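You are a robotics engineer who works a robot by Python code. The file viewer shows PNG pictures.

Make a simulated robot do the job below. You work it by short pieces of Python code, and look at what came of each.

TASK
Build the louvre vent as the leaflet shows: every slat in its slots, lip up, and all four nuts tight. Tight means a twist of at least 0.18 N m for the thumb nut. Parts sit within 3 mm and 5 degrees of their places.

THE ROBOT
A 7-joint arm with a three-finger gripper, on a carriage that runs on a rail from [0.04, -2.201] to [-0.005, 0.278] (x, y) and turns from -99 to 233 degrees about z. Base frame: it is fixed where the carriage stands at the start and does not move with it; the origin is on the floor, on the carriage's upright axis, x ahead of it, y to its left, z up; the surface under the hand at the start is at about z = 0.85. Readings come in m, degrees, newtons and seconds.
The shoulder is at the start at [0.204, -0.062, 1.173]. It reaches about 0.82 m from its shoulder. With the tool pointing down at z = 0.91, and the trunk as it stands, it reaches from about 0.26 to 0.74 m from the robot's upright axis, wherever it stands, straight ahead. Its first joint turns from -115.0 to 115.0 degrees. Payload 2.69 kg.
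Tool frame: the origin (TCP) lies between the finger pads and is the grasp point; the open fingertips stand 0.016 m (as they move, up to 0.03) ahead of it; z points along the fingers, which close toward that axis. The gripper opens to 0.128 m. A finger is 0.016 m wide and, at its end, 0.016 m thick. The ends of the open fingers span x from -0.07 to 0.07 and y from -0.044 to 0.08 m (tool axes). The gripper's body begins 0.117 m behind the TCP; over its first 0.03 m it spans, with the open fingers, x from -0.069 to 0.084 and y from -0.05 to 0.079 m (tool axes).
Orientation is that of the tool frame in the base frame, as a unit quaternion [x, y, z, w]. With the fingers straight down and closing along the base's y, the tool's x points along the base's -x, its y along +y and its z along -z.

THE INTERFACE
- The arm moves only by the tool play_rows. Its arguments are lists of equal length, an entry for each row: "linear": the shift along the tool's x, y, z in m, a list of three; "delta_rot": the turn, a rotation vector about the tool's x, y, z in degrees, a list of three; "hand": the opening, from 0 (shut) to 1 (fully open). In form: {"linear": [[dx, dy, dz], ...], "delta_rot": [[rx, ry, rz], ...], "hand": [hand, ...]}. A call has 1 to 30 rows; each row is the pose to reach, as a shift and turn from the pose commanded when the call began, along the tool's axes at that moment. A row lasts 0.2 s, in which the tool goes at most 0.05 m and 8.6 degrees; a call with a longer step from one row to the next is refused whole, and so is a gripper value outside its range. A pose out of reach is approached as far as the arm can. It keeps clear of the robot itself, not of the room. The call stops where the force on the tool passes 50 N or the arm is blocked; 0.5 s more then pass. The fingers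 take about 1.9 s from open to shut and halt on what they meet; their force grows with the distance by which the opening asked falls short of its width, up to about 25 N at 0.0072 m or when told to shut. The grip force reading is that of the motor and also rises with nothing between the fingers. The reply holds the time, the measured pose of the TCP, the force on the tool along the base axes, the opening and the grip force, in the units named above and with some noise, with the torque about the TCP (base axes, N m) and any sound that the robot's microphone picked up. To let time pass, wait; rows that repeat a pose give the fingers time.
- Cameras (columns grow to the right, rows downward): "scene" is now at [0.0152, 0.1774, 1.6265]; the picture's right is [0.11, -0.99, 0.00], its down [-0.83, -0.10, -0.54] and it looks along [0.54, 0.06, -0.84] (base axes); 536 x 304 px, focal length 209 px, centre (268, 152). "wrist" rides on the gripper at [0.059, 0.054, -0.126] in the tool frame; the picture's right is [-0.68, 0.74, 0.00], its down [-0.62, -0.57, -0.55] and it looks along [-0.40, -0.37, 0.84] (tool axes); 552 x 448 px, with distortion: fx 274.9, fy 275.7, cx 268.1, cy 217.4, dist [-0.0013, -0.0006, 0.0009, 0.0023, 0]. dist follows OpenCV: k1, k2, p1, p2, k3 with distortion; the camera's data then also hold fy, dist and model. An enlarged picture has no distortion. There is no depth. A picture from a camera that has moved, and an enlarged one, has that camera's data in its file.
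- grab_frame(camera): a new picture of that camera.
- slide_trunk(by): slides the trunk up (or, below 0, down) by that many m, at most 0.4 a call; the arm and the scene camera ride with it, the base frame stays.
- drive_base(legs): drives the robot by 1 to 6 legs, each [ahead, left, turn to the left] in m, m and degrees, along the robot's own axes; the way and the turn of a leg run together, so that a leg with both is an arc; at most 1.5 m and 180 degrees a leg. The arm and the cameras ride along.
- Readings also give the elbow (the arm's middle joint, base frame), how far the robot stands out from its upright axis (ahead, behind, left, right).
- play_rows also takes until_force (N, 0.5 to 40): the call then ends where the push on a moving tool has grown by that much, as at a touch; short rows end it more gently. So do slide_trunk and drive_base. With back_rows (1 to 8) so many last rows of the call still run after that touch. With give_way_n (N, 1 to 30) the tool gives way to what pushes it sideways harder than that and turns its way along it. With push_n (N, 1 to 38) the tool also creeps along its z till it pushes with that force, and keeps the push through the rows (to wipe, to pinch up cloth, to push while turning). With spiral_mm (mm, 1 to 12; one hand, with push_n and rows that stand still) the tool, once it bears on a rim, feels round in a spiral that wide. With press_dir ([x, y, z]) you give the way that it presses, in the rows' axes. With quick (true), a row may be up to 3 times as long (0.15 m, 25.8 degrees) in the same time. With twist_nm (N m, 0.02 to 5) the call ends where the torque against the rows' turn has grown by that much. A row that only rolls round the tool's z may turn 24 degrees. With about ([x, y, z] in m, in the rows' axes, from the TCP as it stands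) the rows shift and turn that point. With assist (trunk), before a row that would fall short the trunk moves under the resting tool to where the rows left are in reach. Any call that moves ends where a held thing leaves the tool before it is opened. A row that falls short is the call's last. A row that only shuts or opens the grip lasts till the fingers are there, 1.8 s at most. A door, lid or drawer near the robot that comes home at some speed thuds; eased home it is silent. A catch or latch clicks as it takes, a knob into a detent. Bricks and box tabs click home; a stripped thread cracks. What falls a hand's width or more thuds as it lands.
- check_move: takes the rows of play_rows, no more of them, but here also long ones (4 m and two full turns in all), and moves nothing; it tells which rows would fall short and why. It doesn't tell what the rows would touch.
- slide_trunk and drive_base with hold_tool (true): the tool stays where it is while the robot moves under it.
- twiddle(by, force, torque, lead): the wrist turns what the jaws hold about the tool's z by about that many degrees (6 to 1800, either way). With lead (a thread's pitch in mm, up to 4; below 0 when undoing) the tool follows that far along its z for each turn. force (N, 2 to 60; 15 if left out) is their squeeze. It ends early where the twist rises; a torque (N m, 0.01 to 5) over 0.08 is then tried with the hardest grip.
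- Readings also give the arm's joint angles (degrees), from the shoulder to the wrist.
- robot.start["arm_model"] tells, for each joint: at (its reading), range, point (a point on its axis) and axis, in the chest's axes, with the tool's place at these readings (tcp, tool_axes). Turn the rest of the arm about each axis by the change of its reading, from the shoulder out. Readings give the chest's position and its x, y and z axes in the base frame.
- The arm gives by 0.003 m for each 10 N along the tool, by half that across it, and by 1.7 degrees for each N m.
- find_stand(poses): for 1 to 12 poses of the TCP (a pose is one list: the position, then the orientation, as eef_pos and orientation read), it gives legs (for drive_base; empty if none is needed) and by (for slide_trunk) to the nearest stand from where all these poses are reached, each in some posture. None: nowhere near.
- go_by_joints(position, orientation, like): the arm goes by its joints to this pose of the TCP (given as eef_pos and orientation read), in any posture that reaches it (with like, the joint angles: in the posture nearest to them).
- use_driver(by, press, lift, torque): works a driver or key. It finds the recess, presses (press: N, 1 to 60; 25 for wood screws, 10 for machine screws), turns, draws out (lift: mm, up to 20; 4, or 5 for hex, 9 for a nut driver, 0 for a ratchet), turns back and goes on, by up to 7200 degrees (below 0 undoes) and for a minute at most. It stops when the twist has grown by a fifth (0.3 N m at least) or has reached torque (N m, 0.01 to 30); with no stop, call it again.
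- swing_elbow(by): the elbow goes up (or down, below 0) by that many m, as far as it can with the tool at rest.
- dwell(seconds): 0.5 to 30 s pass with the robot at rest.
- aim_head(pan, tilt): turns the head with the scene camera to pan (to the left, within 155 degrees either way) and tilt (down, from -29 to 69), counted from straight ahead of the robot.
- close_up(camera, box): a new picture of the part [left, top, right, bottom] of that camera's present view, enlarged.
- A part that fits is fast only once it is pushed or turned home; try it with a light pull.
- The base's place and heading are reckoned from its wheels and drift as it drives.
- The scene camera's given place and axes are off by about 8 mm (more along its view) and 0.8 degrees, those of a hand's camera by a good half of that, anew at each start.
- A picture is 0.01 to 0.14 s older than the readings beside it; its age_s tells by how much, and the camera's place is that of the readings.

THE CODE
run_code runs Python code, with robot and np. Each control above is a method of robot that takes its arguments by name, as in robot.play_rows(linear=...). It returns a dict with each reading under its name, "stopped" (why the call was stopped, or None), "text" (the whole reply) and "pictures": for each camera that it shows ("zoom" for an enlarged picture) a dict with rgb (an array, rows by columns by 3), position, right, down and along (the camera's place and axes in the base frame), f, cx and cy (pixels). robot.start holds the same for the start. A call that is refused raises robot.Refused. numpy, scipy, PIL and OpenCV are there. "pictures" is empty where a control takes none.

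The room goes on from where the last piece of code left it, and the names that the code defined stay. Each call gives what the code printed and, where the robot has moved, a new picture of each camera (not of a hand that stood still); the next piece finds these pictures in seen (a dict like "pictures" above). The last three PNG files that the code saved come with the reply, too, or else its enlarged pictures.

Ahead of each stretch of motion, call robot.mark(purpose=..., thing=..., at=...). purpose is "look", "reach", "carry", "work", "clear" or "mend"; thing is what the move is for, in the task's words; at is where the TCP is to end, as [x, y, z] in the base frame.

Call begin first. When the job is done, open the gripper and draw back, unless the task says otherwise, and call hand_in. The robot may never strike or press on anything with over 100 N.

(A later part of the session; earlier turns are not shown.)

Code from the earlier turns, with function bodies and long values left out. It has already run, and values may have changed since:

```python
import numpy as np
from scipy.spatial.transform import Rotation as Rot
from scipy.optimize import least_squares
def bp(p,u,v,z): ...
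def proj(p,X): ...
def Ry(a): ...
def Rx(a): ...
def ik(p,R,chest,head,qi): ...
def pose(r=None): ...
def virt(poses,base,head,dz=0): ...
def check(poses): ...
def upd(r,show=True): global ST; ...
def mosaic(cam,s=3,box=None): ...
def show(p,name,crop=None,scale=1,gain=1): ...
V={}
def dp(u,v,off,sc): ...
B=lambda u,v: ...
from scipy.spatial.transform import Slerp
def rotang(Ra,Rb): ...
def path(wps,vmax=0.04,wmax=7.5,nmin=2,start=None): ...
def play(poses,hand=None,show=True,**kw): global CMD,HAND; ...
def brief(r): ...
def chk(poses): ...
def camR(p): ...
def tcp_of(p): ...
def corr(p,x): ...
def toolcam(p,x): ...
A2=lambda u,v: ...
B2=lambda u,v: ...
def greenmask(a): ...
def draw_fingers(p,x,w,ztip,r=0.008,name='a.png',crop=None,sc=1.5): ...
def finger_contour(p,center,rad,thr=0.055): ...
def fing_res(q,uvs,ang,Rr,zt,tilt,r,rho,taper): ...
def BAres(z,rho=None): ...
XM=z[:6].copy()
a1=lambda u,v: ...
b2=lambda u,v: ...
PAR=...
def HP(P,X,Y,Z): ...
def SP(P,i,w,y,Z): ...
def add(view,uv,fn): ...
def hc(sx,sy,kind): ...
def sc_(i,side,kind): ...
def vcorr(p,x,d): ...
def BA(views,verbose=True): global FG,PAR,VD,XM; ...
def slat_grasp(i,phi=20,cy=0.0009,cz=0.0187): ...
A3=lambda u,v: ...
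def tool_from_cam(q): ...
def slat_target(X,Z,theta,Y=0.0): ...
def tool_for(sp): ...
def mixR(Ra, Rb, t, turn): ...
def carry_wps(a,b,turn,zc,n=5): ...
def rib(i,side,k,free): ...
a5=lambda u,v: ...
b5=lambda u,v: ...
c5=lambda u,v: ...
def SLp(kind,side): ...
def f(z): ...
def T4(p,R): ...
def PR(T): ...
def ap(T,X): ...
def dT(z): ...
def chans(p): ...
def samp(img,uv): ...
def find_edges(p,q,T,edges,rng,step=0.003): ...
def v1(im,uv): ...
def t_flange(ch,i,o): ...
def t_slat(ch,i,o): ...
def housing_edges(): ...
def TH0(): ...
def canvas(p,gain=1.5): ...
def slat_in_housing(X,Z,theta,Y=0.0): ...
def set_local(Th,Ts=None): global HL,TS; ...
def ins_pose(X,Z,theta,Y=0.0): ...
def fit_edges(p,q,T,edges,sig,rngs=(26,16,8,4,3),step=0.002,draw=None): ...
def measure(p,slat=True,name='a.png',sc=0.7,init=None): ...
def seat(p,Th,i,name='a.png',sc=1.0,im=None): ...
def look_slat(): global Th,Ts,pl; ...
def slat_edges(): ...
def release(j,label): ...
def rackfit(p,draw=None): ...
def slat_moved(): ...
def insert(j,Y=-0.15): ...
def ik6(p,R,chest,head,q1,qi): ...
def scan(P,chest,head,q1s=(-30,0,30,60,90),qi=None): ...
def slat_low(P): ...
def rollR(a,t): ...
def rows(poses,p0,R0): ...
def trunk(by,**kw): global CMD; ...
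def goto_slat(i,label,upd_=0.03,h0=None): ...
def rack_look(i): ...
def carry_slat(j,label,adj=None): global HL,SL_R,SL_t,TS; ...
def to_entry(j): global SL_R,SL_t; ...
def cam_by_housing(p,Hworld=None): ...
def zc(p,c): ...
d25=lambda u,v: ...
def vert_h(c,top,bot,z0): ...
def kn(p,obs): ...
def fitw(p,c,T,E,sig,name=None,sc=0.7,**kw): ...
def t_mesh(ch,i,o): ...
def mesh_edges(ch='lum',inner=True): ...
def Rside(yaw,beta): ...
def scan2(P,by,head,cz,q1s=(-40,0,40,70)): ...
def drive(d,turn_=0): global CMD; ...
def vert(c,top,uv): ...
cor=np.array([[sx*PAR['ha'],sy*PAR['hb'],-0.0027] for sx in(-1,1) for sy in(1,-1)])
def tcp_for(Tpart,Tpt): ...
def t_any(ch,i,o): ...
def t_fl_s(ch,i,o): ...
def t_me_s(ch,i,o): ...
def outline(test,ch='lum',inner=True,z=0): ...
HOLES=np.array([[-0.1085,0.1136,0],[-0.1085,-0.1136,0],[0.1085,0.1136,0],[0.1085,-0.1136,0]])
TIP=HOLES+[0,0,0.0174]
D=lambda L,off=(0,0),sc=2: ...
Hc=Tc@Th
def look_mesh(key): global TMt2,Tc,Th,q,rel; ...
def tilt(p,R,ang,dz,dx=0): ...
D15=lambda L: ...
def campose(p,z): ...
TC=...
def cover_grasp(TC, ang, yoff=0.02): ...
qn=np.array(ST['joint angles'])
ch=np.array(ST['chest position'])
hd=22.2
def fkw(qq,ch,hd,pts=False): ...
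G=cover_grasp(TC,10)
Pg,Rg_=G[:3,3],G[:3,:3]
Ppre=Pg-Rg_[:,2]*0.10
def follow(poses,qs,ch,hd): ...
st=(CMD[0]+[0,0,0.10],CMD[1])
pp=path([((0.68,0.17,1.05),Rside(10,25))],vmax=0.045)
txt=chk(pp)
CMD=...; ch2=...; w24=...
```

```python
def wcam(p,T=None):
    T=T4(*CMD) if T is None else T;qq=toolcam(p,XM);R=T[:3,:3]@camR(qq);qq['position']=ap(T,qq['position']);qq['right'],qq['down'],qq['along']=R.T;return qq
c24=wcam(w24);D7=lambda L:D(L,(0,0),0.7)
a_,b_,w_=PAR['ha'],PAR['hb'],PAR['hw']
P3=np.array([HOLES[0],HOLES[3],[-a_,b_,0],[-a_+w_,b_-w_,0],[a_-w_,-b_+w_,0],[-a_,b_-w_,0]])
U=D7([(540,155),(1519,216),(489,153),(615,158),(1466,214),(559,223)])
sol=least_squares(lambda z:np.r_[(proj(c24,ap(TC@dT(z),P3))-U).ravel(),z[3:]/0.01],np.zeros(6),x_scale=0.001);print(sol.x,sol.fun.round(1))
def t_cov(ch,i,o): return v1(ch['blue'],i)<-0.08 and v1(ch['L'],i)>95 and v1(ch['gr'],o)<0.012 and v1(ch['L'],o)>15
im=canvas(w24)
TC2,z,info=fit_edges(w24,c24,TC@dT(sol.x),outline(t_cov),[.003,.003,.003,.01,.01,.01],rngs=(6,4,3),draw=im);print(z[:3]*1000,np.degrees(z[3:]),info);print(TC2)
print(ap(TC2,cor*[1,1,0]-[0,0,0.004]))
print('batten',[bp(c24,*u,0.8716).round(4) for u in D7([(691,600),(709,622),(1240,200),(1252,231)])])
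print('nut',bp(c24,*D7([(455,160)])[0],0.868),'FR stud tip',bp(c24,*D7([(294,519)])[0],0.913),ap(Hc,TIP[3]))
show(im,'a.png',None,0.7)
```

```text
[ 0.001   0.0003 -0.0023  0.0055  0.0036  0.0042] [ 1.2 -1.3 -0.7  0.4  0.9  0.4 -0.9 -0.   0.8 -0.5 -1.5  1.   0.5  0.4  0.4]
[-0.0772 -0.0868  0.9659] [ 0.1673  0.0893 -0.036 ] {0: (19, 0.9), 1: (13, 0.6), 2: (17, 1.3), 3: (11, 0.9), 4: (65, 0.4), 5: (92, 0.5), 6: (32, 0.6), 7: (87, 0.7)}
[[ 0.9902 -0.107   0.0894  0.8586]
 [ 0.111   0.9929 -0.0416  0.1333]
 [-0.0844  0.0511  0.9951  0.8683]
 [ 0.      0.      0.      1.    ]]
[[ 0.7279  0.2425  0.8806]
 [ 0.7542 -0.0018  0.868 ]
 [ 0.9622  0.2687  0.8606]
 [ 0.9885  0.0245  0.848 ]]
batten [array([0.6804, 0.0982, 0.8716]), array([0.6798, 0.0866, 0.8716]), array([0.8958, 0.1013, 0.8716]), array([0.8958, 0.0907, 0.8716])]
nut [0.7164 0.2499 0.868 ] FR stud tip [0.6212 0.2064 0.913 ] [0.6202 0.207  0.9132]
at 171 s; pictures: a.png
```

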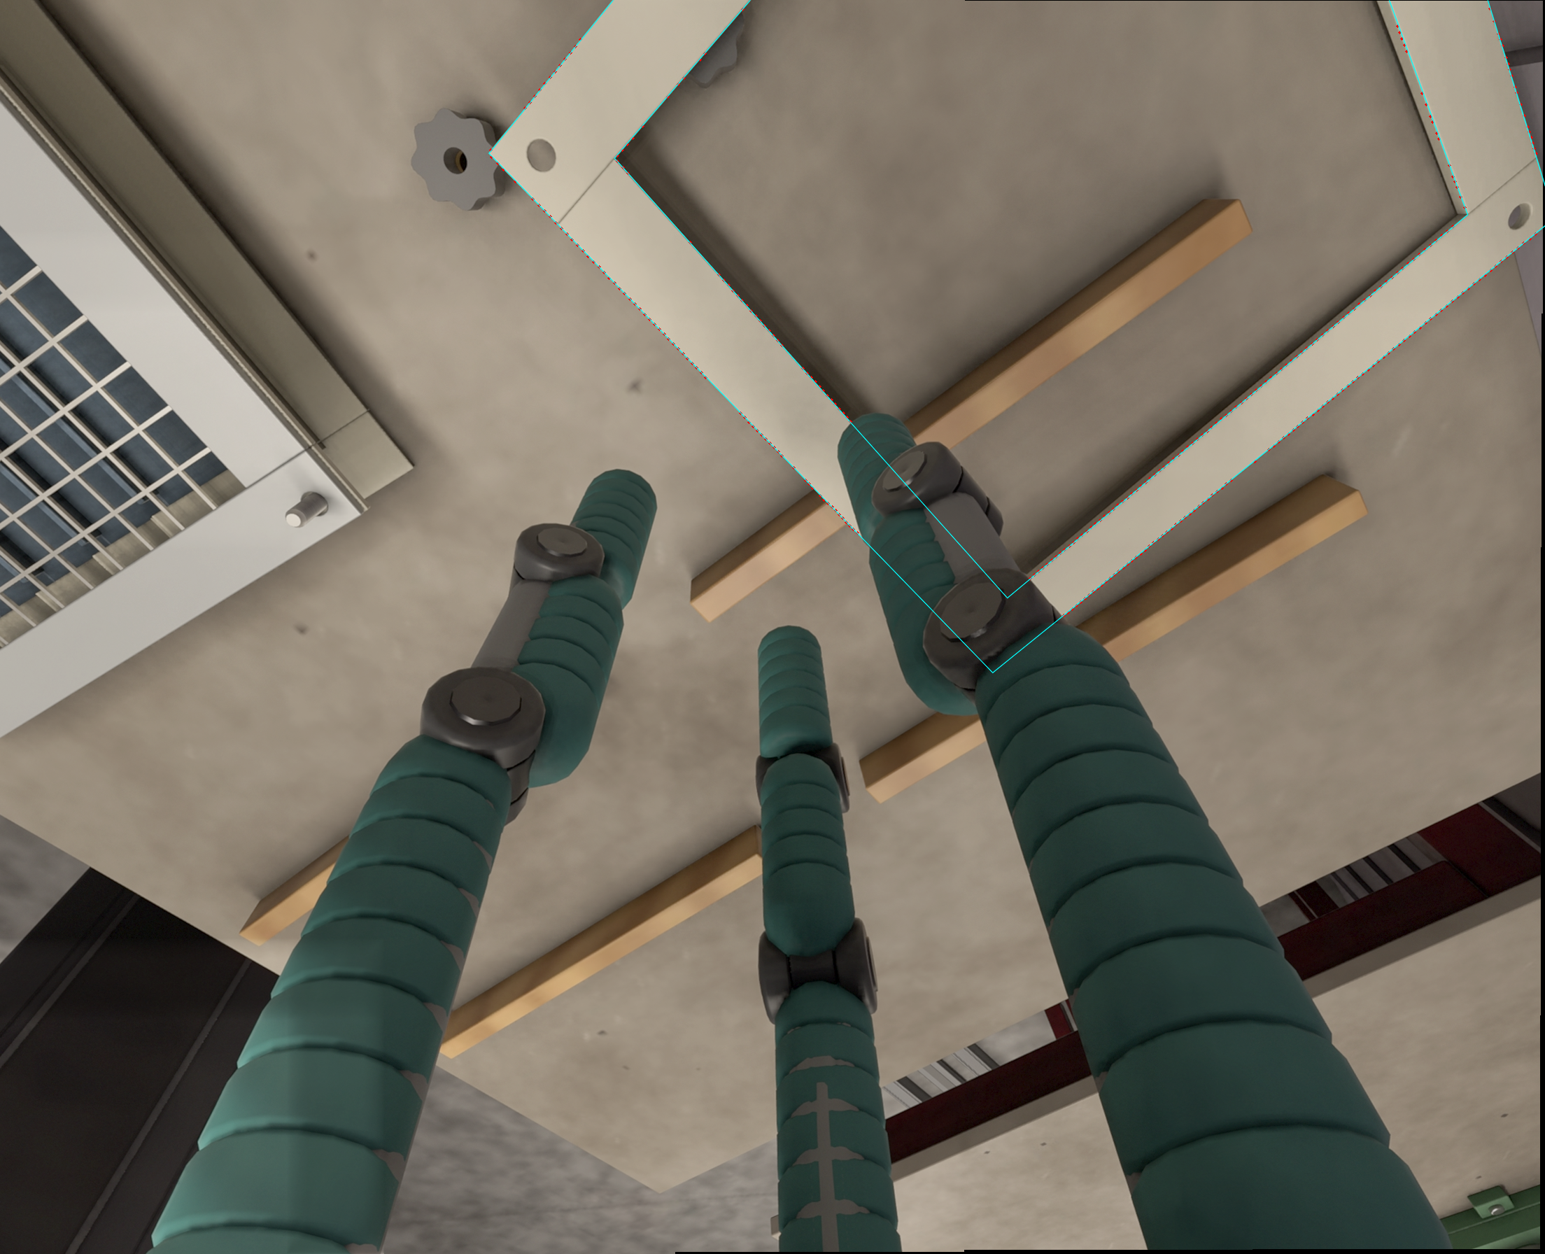

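```python
TCf=TC2.copy();TCf[:3,:3]=mixR(TC[:3,:3],TC2[:3,:3],0.6) if False else Slerp([0,1],Rot.from_matrix([TC[:3,:3],TC2[:3,:3]]))(0.6).as_matrix();TCf[2,3]=0.8690
G=cover_grasp(TCf,10);Rg_=G[:3,:3];Pg=G[:3,3]+Rg_[:,2]*0.0015;print(Pg,ap(np.linalg.inv(T4(Pg,Rg_))@TC2,[[-a_,0.02,0],[-a_+w_,0.02,0]]))
robot.mark(purpose='reach',thing='cover frame',at=Pg.round(4).tolist())
r=play(path([(Pg-Rg_[:,2]*0.02,Rg_)],vmax=0.025),hand=0.38)
r=play([(Pg-Rg_[:,2]*d,Rg_) for d in(0.015,0.010,0.005,0.0)],hand=0.38,until_force=3)
w25=V['w25']=mosaic('wrist',4);q=toolcam(w25,XM);im=canvas(w25)
TCt,z,info=fit_edges(w25,q,np.linalg.inv(T4(*CMD))@TC2,outline(t_cov),[.003,.003,.002,.005,.005,.01],rngs=(16,8,4,3),draw=im);print(z[:3]*1000,np.degrees(z[3:]),info)
print(ap(TCt,[[-a_,0.02,0],[-a_+w_,0.02,0]]));show(im,'a.png',None,0.7)
```

```text
[0.7431 0.1399 0.894 ] [[-0.0002 -0.0051  0.0143]
 [-0.0002  0.0181  0.0185]]
time_s: 172.5 | eef_pos: [0.7429, 0.138, 0.9132] | ft_force: [0.0, -0.2, -0.1] | wrist_torque: [0.01, 0.01, -0.02] | grip_width: 0.0487 | grasp_force: 0.2 | joint angles: [3.9, 13.7, 71.1, 38.2, -18.9, 77.1, 66.1] | joints allow a turn about the tool's z of: [110.0, -240.0] err mm [ 1.5 -0.8 -0.7] deg [-0.25 -0.09  0.04]
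time_s: 173.7 | eef_pos: [0.7439, 0.1391, 0.8932] | ft_force: [-0.4, -0.4, -0.2] | wrist_torque: [-0.03, -0.02, -0.03] | grip_width: 0.0487 | grasp_force: 0.2 | joint angles: [4.1, 13.5, 73.8, 37.3, -17.7, 75.3, 66.4] | joints allow a turn about the tool's z of: [110.0, -240.0] err mm [ 0.8 -0.8 -0.8] deg [ 0.15  0.18 -0.1 ]
[ 1.3814  0.8218 -0.4745] [-0.5446 -0.0627  0.1861] {1: (17, 0.1), 3: (8, 0.4), 4: (62, -0.3), 5: (42, 0.6), 6: (28, -0.2), 7: (12, 0.6)}
[[ 0.0002 -0.004   0.0153]
 [ 0.0003  0.0193  0.0195]]
at 174 s; pictures: scene, wrist, a.png
```

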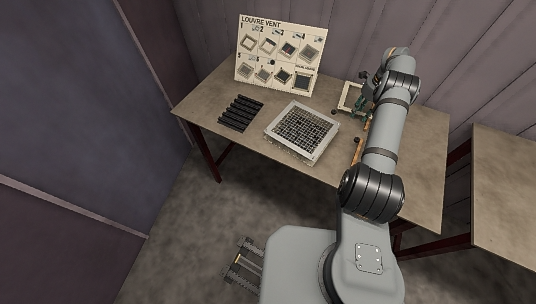

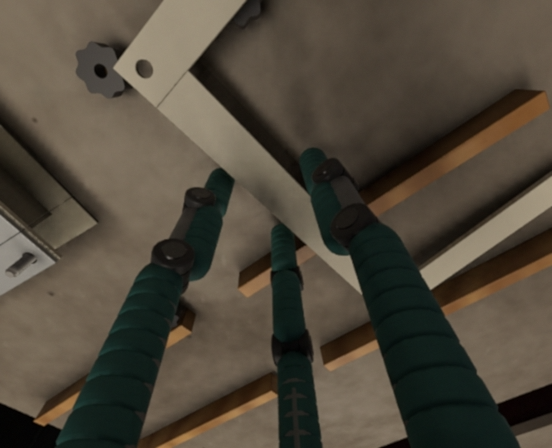

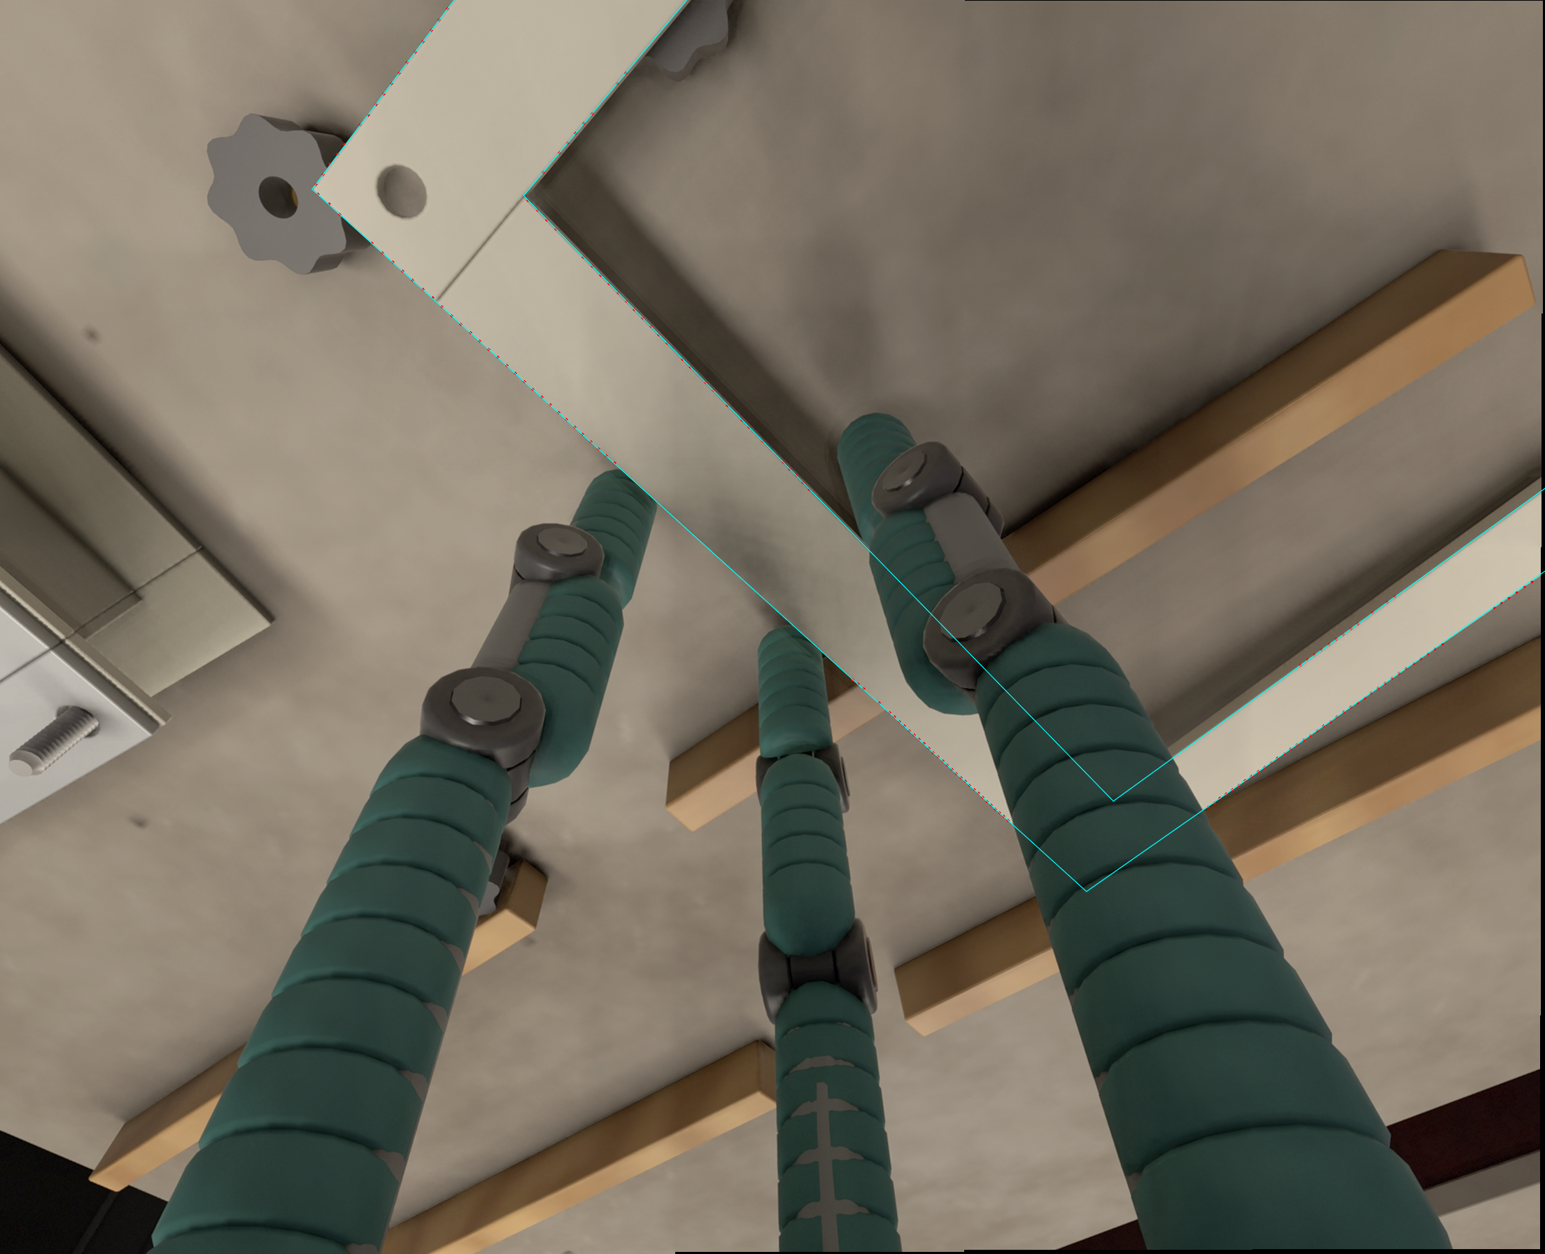

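```python
r=play([CMD],hand=0.0)
robot.mark(purpose='carry',thing='cover frame',at=[0.417,0.369,0.93])
p0,R0=CMD
Rlev=Rside(6.2,79)
r=play(path([(p0+[-0.001,0,0.012],Slerp([0,1],Rot.from_matrix([R0,Rlev]))(0.3).as_matrix()),(p0+[-0.008,0,0.04],Rlev)],vmax=0.008,wmax=1.5),hand=0.0)
w26=V['w26']=mosaic('wrist',4);q=toolcam(w26,XM);im=canvas(w26)
TCt2,z,info=fit_edges(w26,q,TCt,outline(t_cov),[.003,.003,.003,.02,.05,.02],rngs=(40,26,16,8,4,3),draw=im);print(z[:3]*1000,np.degrees(z[3:]),info)
print(ap(TCt2,[[-a_,0.02,0],[-a_+w_,0.02,0]]));print(ap(T4(*CMD)@TCt2,cor*[1,1,0]-[0,0,0.004]));show(im,'a.png',None,0.7)
```

```text
time_s: 174.4 | eef_pos: [0.7439, 0.1392, 0.8933] | ft_force: [0.0, 0.8, 0.1] | mean force: [-0.02, 0.06, -0.14] | wrist_torque: [0.01, 0.0, 0.12] | grip_width: 0.0372 | grasp_force: 24.9 | joint angles: [4.1, 13.5, 73.8, 37.2, -17.7, 75.3, 66.2] | joints allow a turn about the tool's z of: [110.0, -240.0] err mm [ 0.8 -0.7 -0.7] deg [0.15 0.01 0.06]
time_s: 176.3 | eef_pos: [0.7344, 0.1406, 0.9336] | ft_force: [0.4, -0.3, -4.0] | wrist_torque: [0.25, 0.03, 0.11] | grip_width: 0.0355 | grasp_force: 24.8 | joint angles: [-7.4, 26.8, 60.9, 56.6, -15.2, 60.2, 69.9] | joints allow a turn about the tool's z of: [110.0, -250.0] err mm [-0.7  0.7 -0.4] deg [ 0.23 -0.05 -0.07]
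[-0.0948 -3.3045 -1.1665] [ 3.4302 -2.716  -0.8943] {1: (3, -0.0), 3: (11, 0.3), 4: (22, 0.0), 5: (2, 1.6), 6: (20, -0.0), 7: (7, -0.0)}
[[-0.0011 -0.0046  0.0208]
 [-0.0014  0.0188  0.0238]]
[[ 0.7247  0.2413  0.9143]
 [ 0.7491 -0.0031  0.901 ]
 [ 0.9597  0.264   0.9293]
 [ 0.9841  0.0196  0.916 ]]
at 176 s; pictures: scene, wrist, a.png
```

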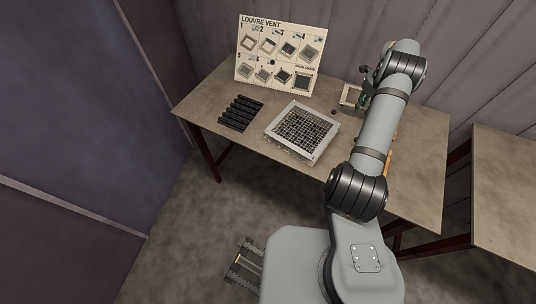

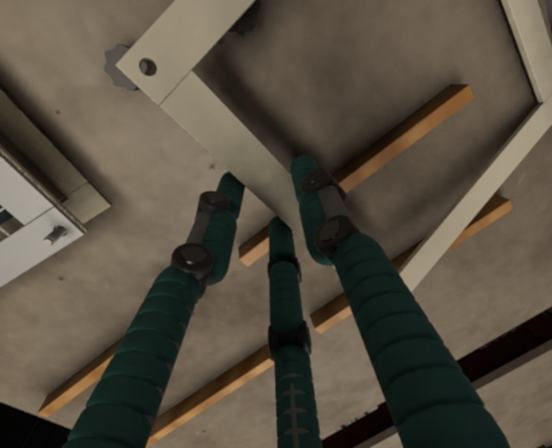

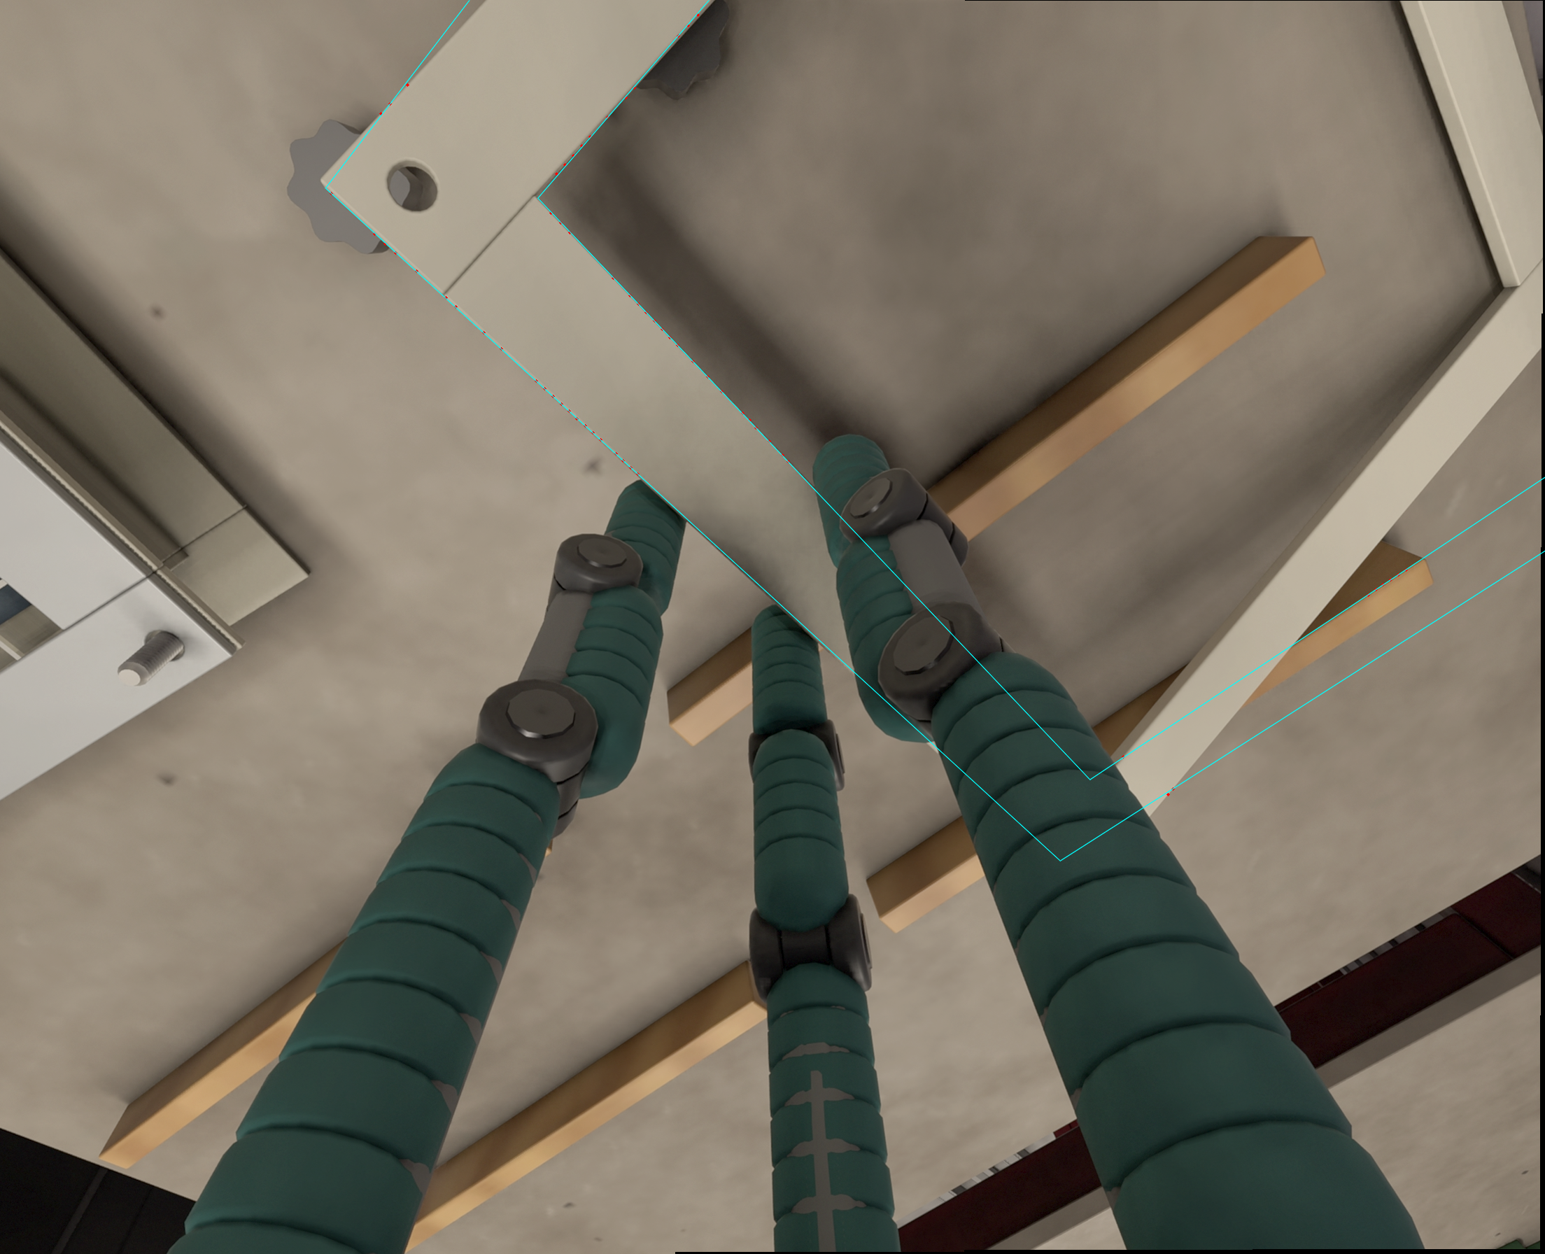

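```python
g=robot.grab_frame(camera='wrist');print(g['text'][:600],list(g.keys()))
P3=np.array([HOLES[0],[-a_,b_,0],[-a_+w_,b_-w_,0],[a_-w_,-b_+w_,0],[-a_,b_-w_,0]])
U=D7([(412,185),(321,180),(534,196),(1519,286),(442,293)])
Tp=TCt@T4([-a_,0,0],np.eye(3))@T4([0,0,0],Ry(15))@T4([a_,0,0],np.eye(3))
sol=least_squares(lambda z:np.r_[(proj(q,ap(Tp@dT(z),P3))-U).ravel(),z[:3]/0.003,z[3:]/0.05],np.zeros(6),x_scale=0.001);print(sol.x,sol.fun.round(1))
im=canvas(w26)
TCt2,z,info=fit_edges(w26,q,Tp@dT(sol.x),outline(t_cov),[.003,.003,.003,.02,.05,.02],rngs=(8,4,3),draw=im);print(z[:3]*1000,np.degrees(z[3:]),info)
print('bar top edges in tool',ap(TCt2,[[-a_,0.02,0],[-a_+w_,0.02,0]]));Wc=T4(*CMD)@TCt2;print(Wc);print(ap(Wc,cor*[1,1,0]-[0,0,0.004]))
print('rel angle',np.degrees(np.arctan2(TCt2[2,0],TCt2[1,0])))
show(im,'a.png',None,0.7)
s26=V['s26']=mosaic('scene',6,(300,55,420,160));show(s26,'b.png',None,2)
```

```text
taken ['stopped', 'text', 'taken', 'pictures']
[ 0.0011 -0.001  -0.0037 -0.023   0.0548 -0.0067] [-0.9 -0.1  0.1  0.9 -0.6 -1.6  0.   0.4  1.5  0.4  0.4 -0.3 -1.2 -0.5  1.1 -0.1]
[-0.2162 -0.1303  0.8397] [ 1.819  -1.4117  0.0571] {0: (12, 0.8), 1: (12, 0.2), 2: (21, 1.5), 3: (12, 3.1), 4: (26, -0.4), 5: (59, 0.8), 6: (30, 0.0), 7: (41, 1.0)}
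bar top edges in tool [[-0.0001 -0.0026  0.015 ]
 [-0.0002  0.0185  0.0256]]
[[ 0.9571 -0.1043  0.2705  0.8507]
 [ 0.1005  0.9946  0.0279  0.1318]
 [-0.2719  0.0005  0.9623  0.8866]
 [ 0.      0.      0.      1.    ]]
[[ 0.7236  0.2422  0.915 ]
 [ 0.7493 -0.0025  0.9149]
 [ 0.95    0.2659  0.8507]
 [ 0.9757  0.0213  0.8505]]
rel angle 26.77789090924101
at 176 s; pictures: a.png, b.png
```

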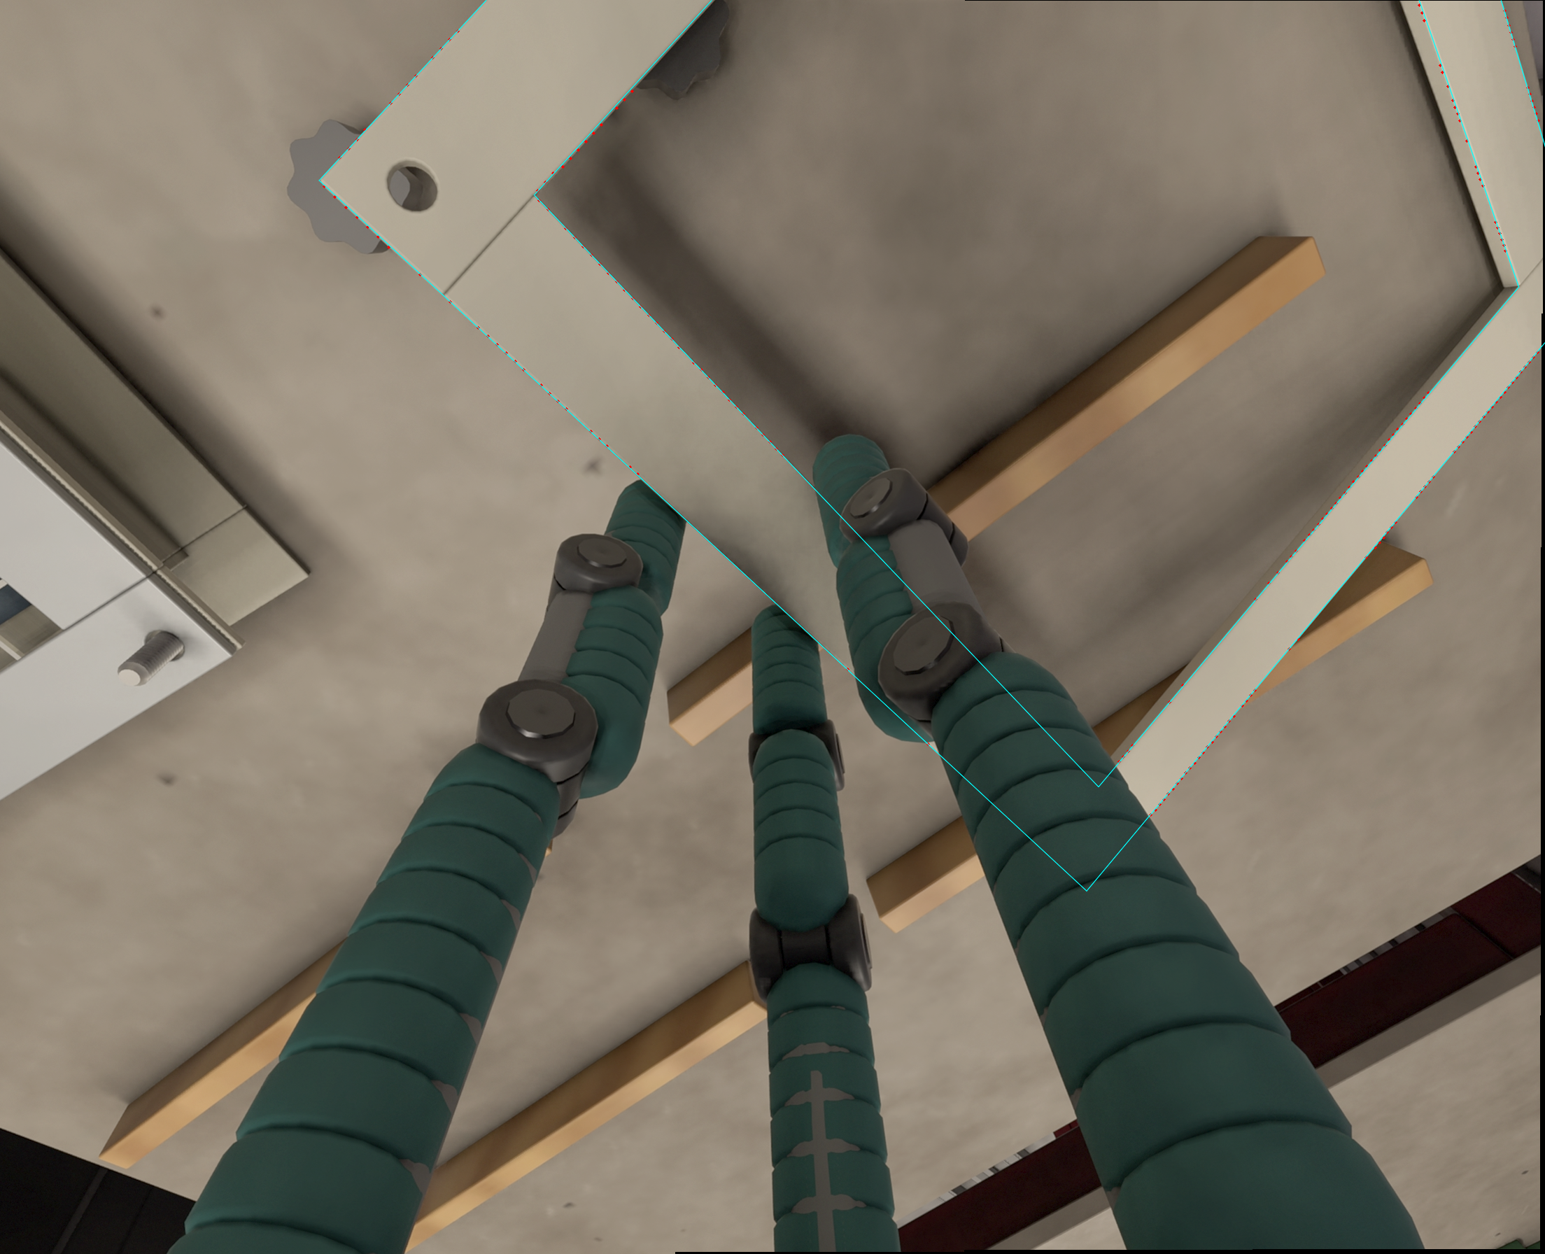

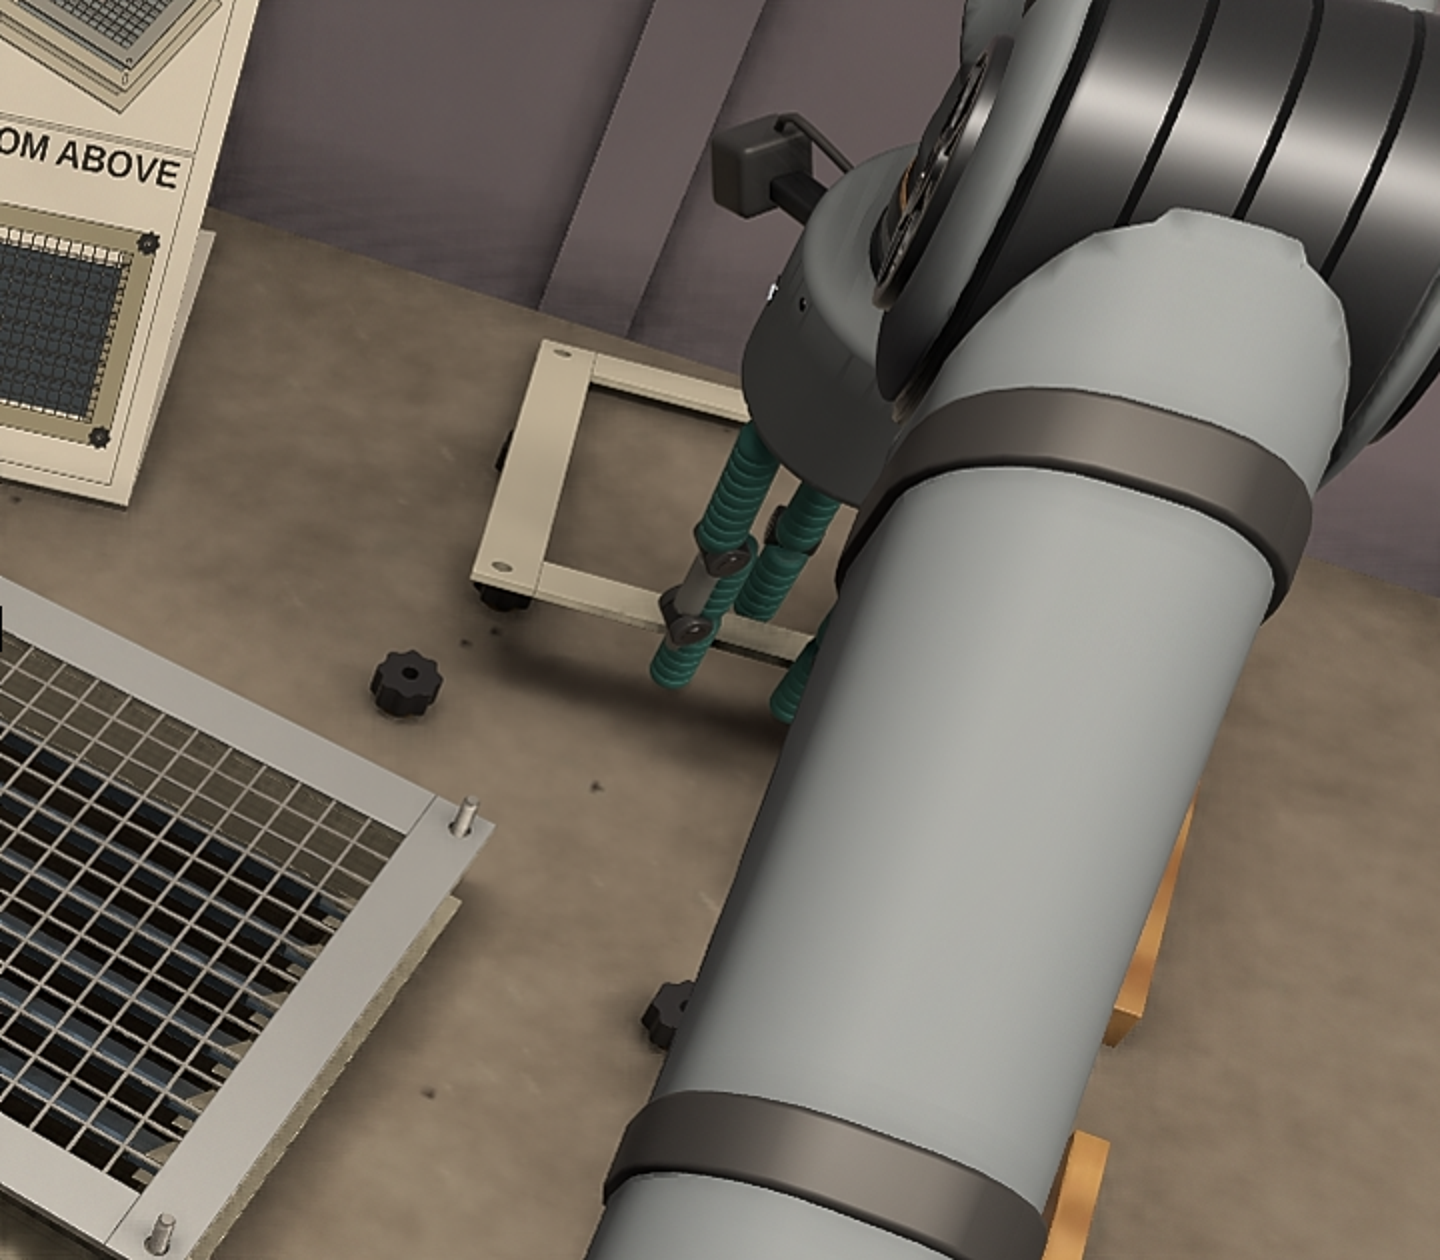

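```python
robot.mark(purpose='mend',thing='cover frame',at=(Pg+[0,0,0.0015]).round(4).tolist())
pp=path([(Pg+[-0.001,0,0.012],Slerp([0,1],Rot.from_matrix([Rg_,Rlev]))(0.3).as_matrix()),(Pg+[0,0,0.0015],Rg_)],vmax=0.008,wmax=1.5)
r=play(pp,hand=0.0,until_force=7);print(r['stopped'])
w27=V['w27']=mosaic('wrist',4);q=toolcam(w27,XM);im=canvas(w27)
TCt3,z,info=fit_edges(w27,q,np.linalg.inv(T4(*CMD))@T4(*(Pg,Rg_))@TCt,outline(t_cov),[.004,.003,.003,.02,.02,.02],rngs=(26,16,8,4,3),draw=im);print(z[:3]*1000,np.degrees(z[3:]),info)
print('bar top edges in tool',ap(TCt3,[[-a_,0.02,0],[-a_+w_,0.02,0]]));Wc=T4(*CMD)@TCt3;print(Wc);print(ap(Wc,cor*[1,1,0]-[0,0,0.004]))
show(im,'a.png',None,0.7)
```

```text
time_s: 177.7 | eef_pos: [0.7369, 0.1414, 0.9248] | ft_force: [-0.8, 0.4, -4.2] | wrist_torque: [0.12, 0.08, 0.06] | grip_width: 0.0362 | grasp_force: 25.0 | joint angles: [-6.5, 25.7, 62.6, 54.9, -15.3, 61.0, 70.2] | joints allow a turn about the tool's z of: [110.0, -250.0] | stopped in row 4: the force on the tool changed by as much as was asked; the commanded pose now lies on the row's line, as far along as the tool got err mm [-6.2  1.5 29.3] deg [-1.82 -5.45 -0.33]
stopped in row 4: the force on the tool changed by as much as was asked; the commanded pose now lies on the row's line, as far along as the tool got
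[-0.0115 -0.1989 -0.0144] [-0.0036  0.1049 -1.7305] {3: (12, -0.0)}
bar top edges in tool [[ 0.002  -0.0044  0.0461]
 [ 0.0015  0.0184  0.0524]]
[[ 0.9927 -0.0811  0.0891  0.8598]
 [ 0.0842  0.9959 -0.032   0.1341]
 [-0.0862  0.0393  0.9955  0.8677]
 [ 0.      0.      0.      1.    ]]
[[0.7321 0.2468 0.8788]
 [0.752  0.0017 0.8691]
 [0.9669 0.2667 0.8584]
 [0.9869 0.0217 0.8487]]
at 178 s; pictures: scene, wrist, a.png
```

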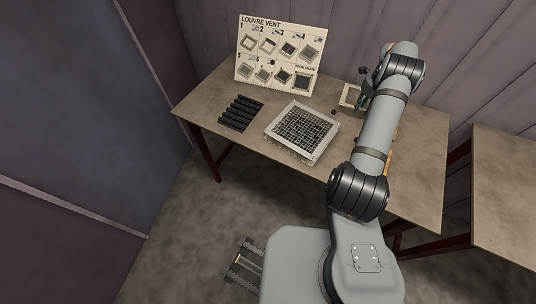

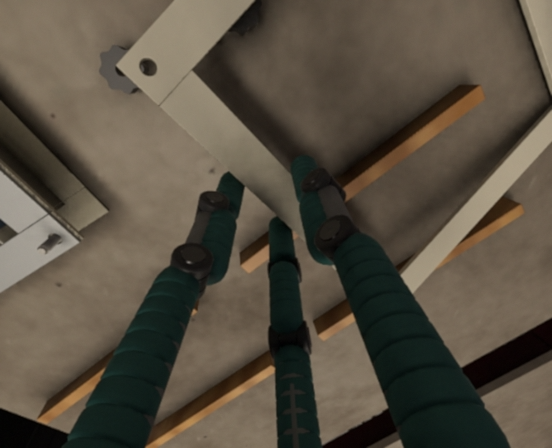

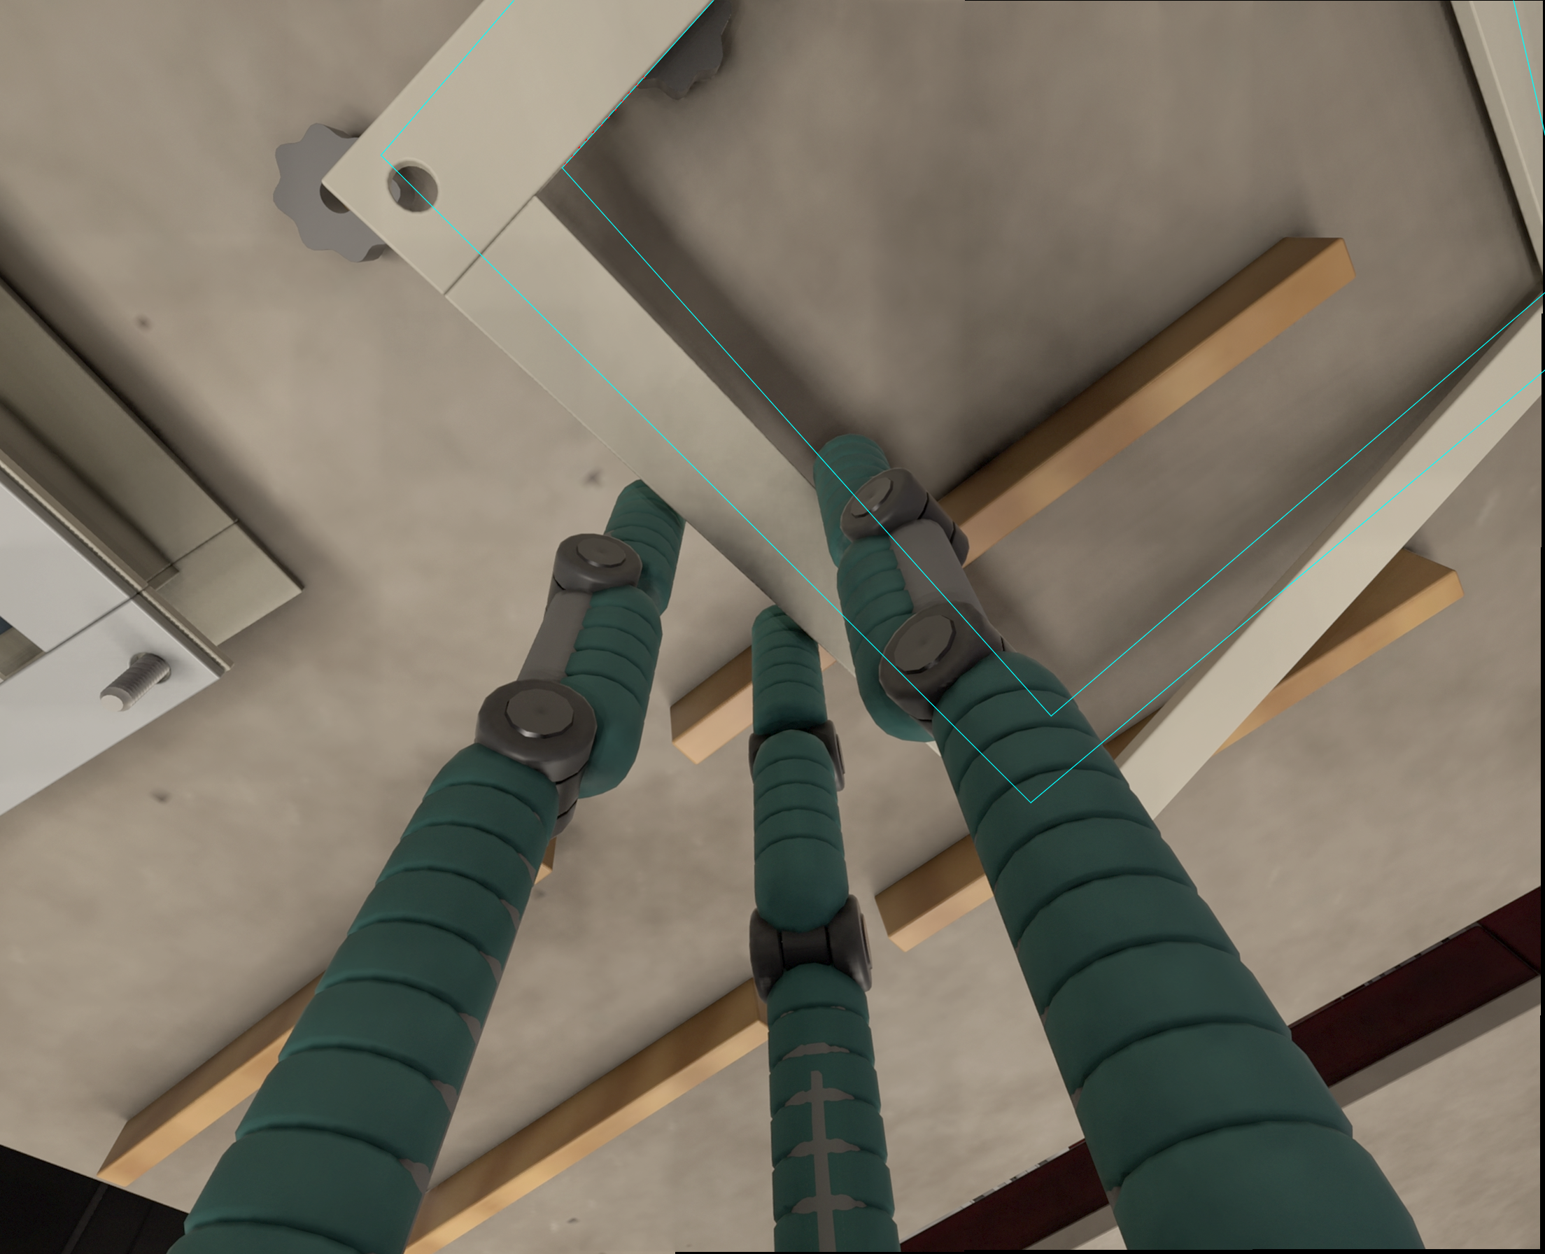

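```python
im=canvas(w27)
TCt3,z,info=fit_edges(w27,q,TCt2,outline(t_cov),[.003,.003,.003,.02,.02,.02],rngs=(40,26,16,8,4,3),draw=im);print(z[:3]*1000,np.degrees(z[3:]),info)
Wc=T4(*CMD)@TCt3;print(ap(Wc,cor*[1,1,0]-[0,0,0.004]));print('rel angle',np.degrees(np.arctan2(TCt3[2,0],TCt3[1,0])))
Wrest=T4(Pg,Rg_)@TCt;print(ap(Wrest,cor*[1,1,0]-[0,0,0.004]))
FRc=np.array([a_,-b_,-0.004]);Wr=Wrest.copy();Wr[:2,3]+=(ap(Wc,FRc)-ap(Wrest,FRc))[:2]
Tt=Wr@np.linalg.inv(TCt3);print(Tt)
show(im,'a.png',None,0.7)
```

```text
[-0.6441 -0.704  -0.6488] [-1.2169  2.4945 -0.2211] {0: (25, -0.2), 1: (3, -0.1), 3: (10, -0.1), 4: (25, -0.6), 5: (6, 0.5), 6: (20, -0.4), 7: (4, -0.4)}
[[ 0.726   0.2435  0.9083]
 [ 0.7511 -0.0012  0.9119]
 [ 0.949   0.2652  0.8322]
 [ 0.974   0.0204  0.8358]]
rel angle 29.2703217919467
[[ 0.7287  0.2431  0.8787]
 [ 0.756  -0.0012  0.8684]
 [ 0.9629  0.2701  0.8591]
 [ 0.9902  0.0258  0.8488]]
[[-0.117   0.9066  0.4056  0.7208]
 [ 0.9912  0.0811  0.1046  0.1346]
 [ 0.062   0.4142 -0.9081  0.8891]
 [ 0.      0.      0.      1.    ]]
at 178 s; pictures: a.png
```

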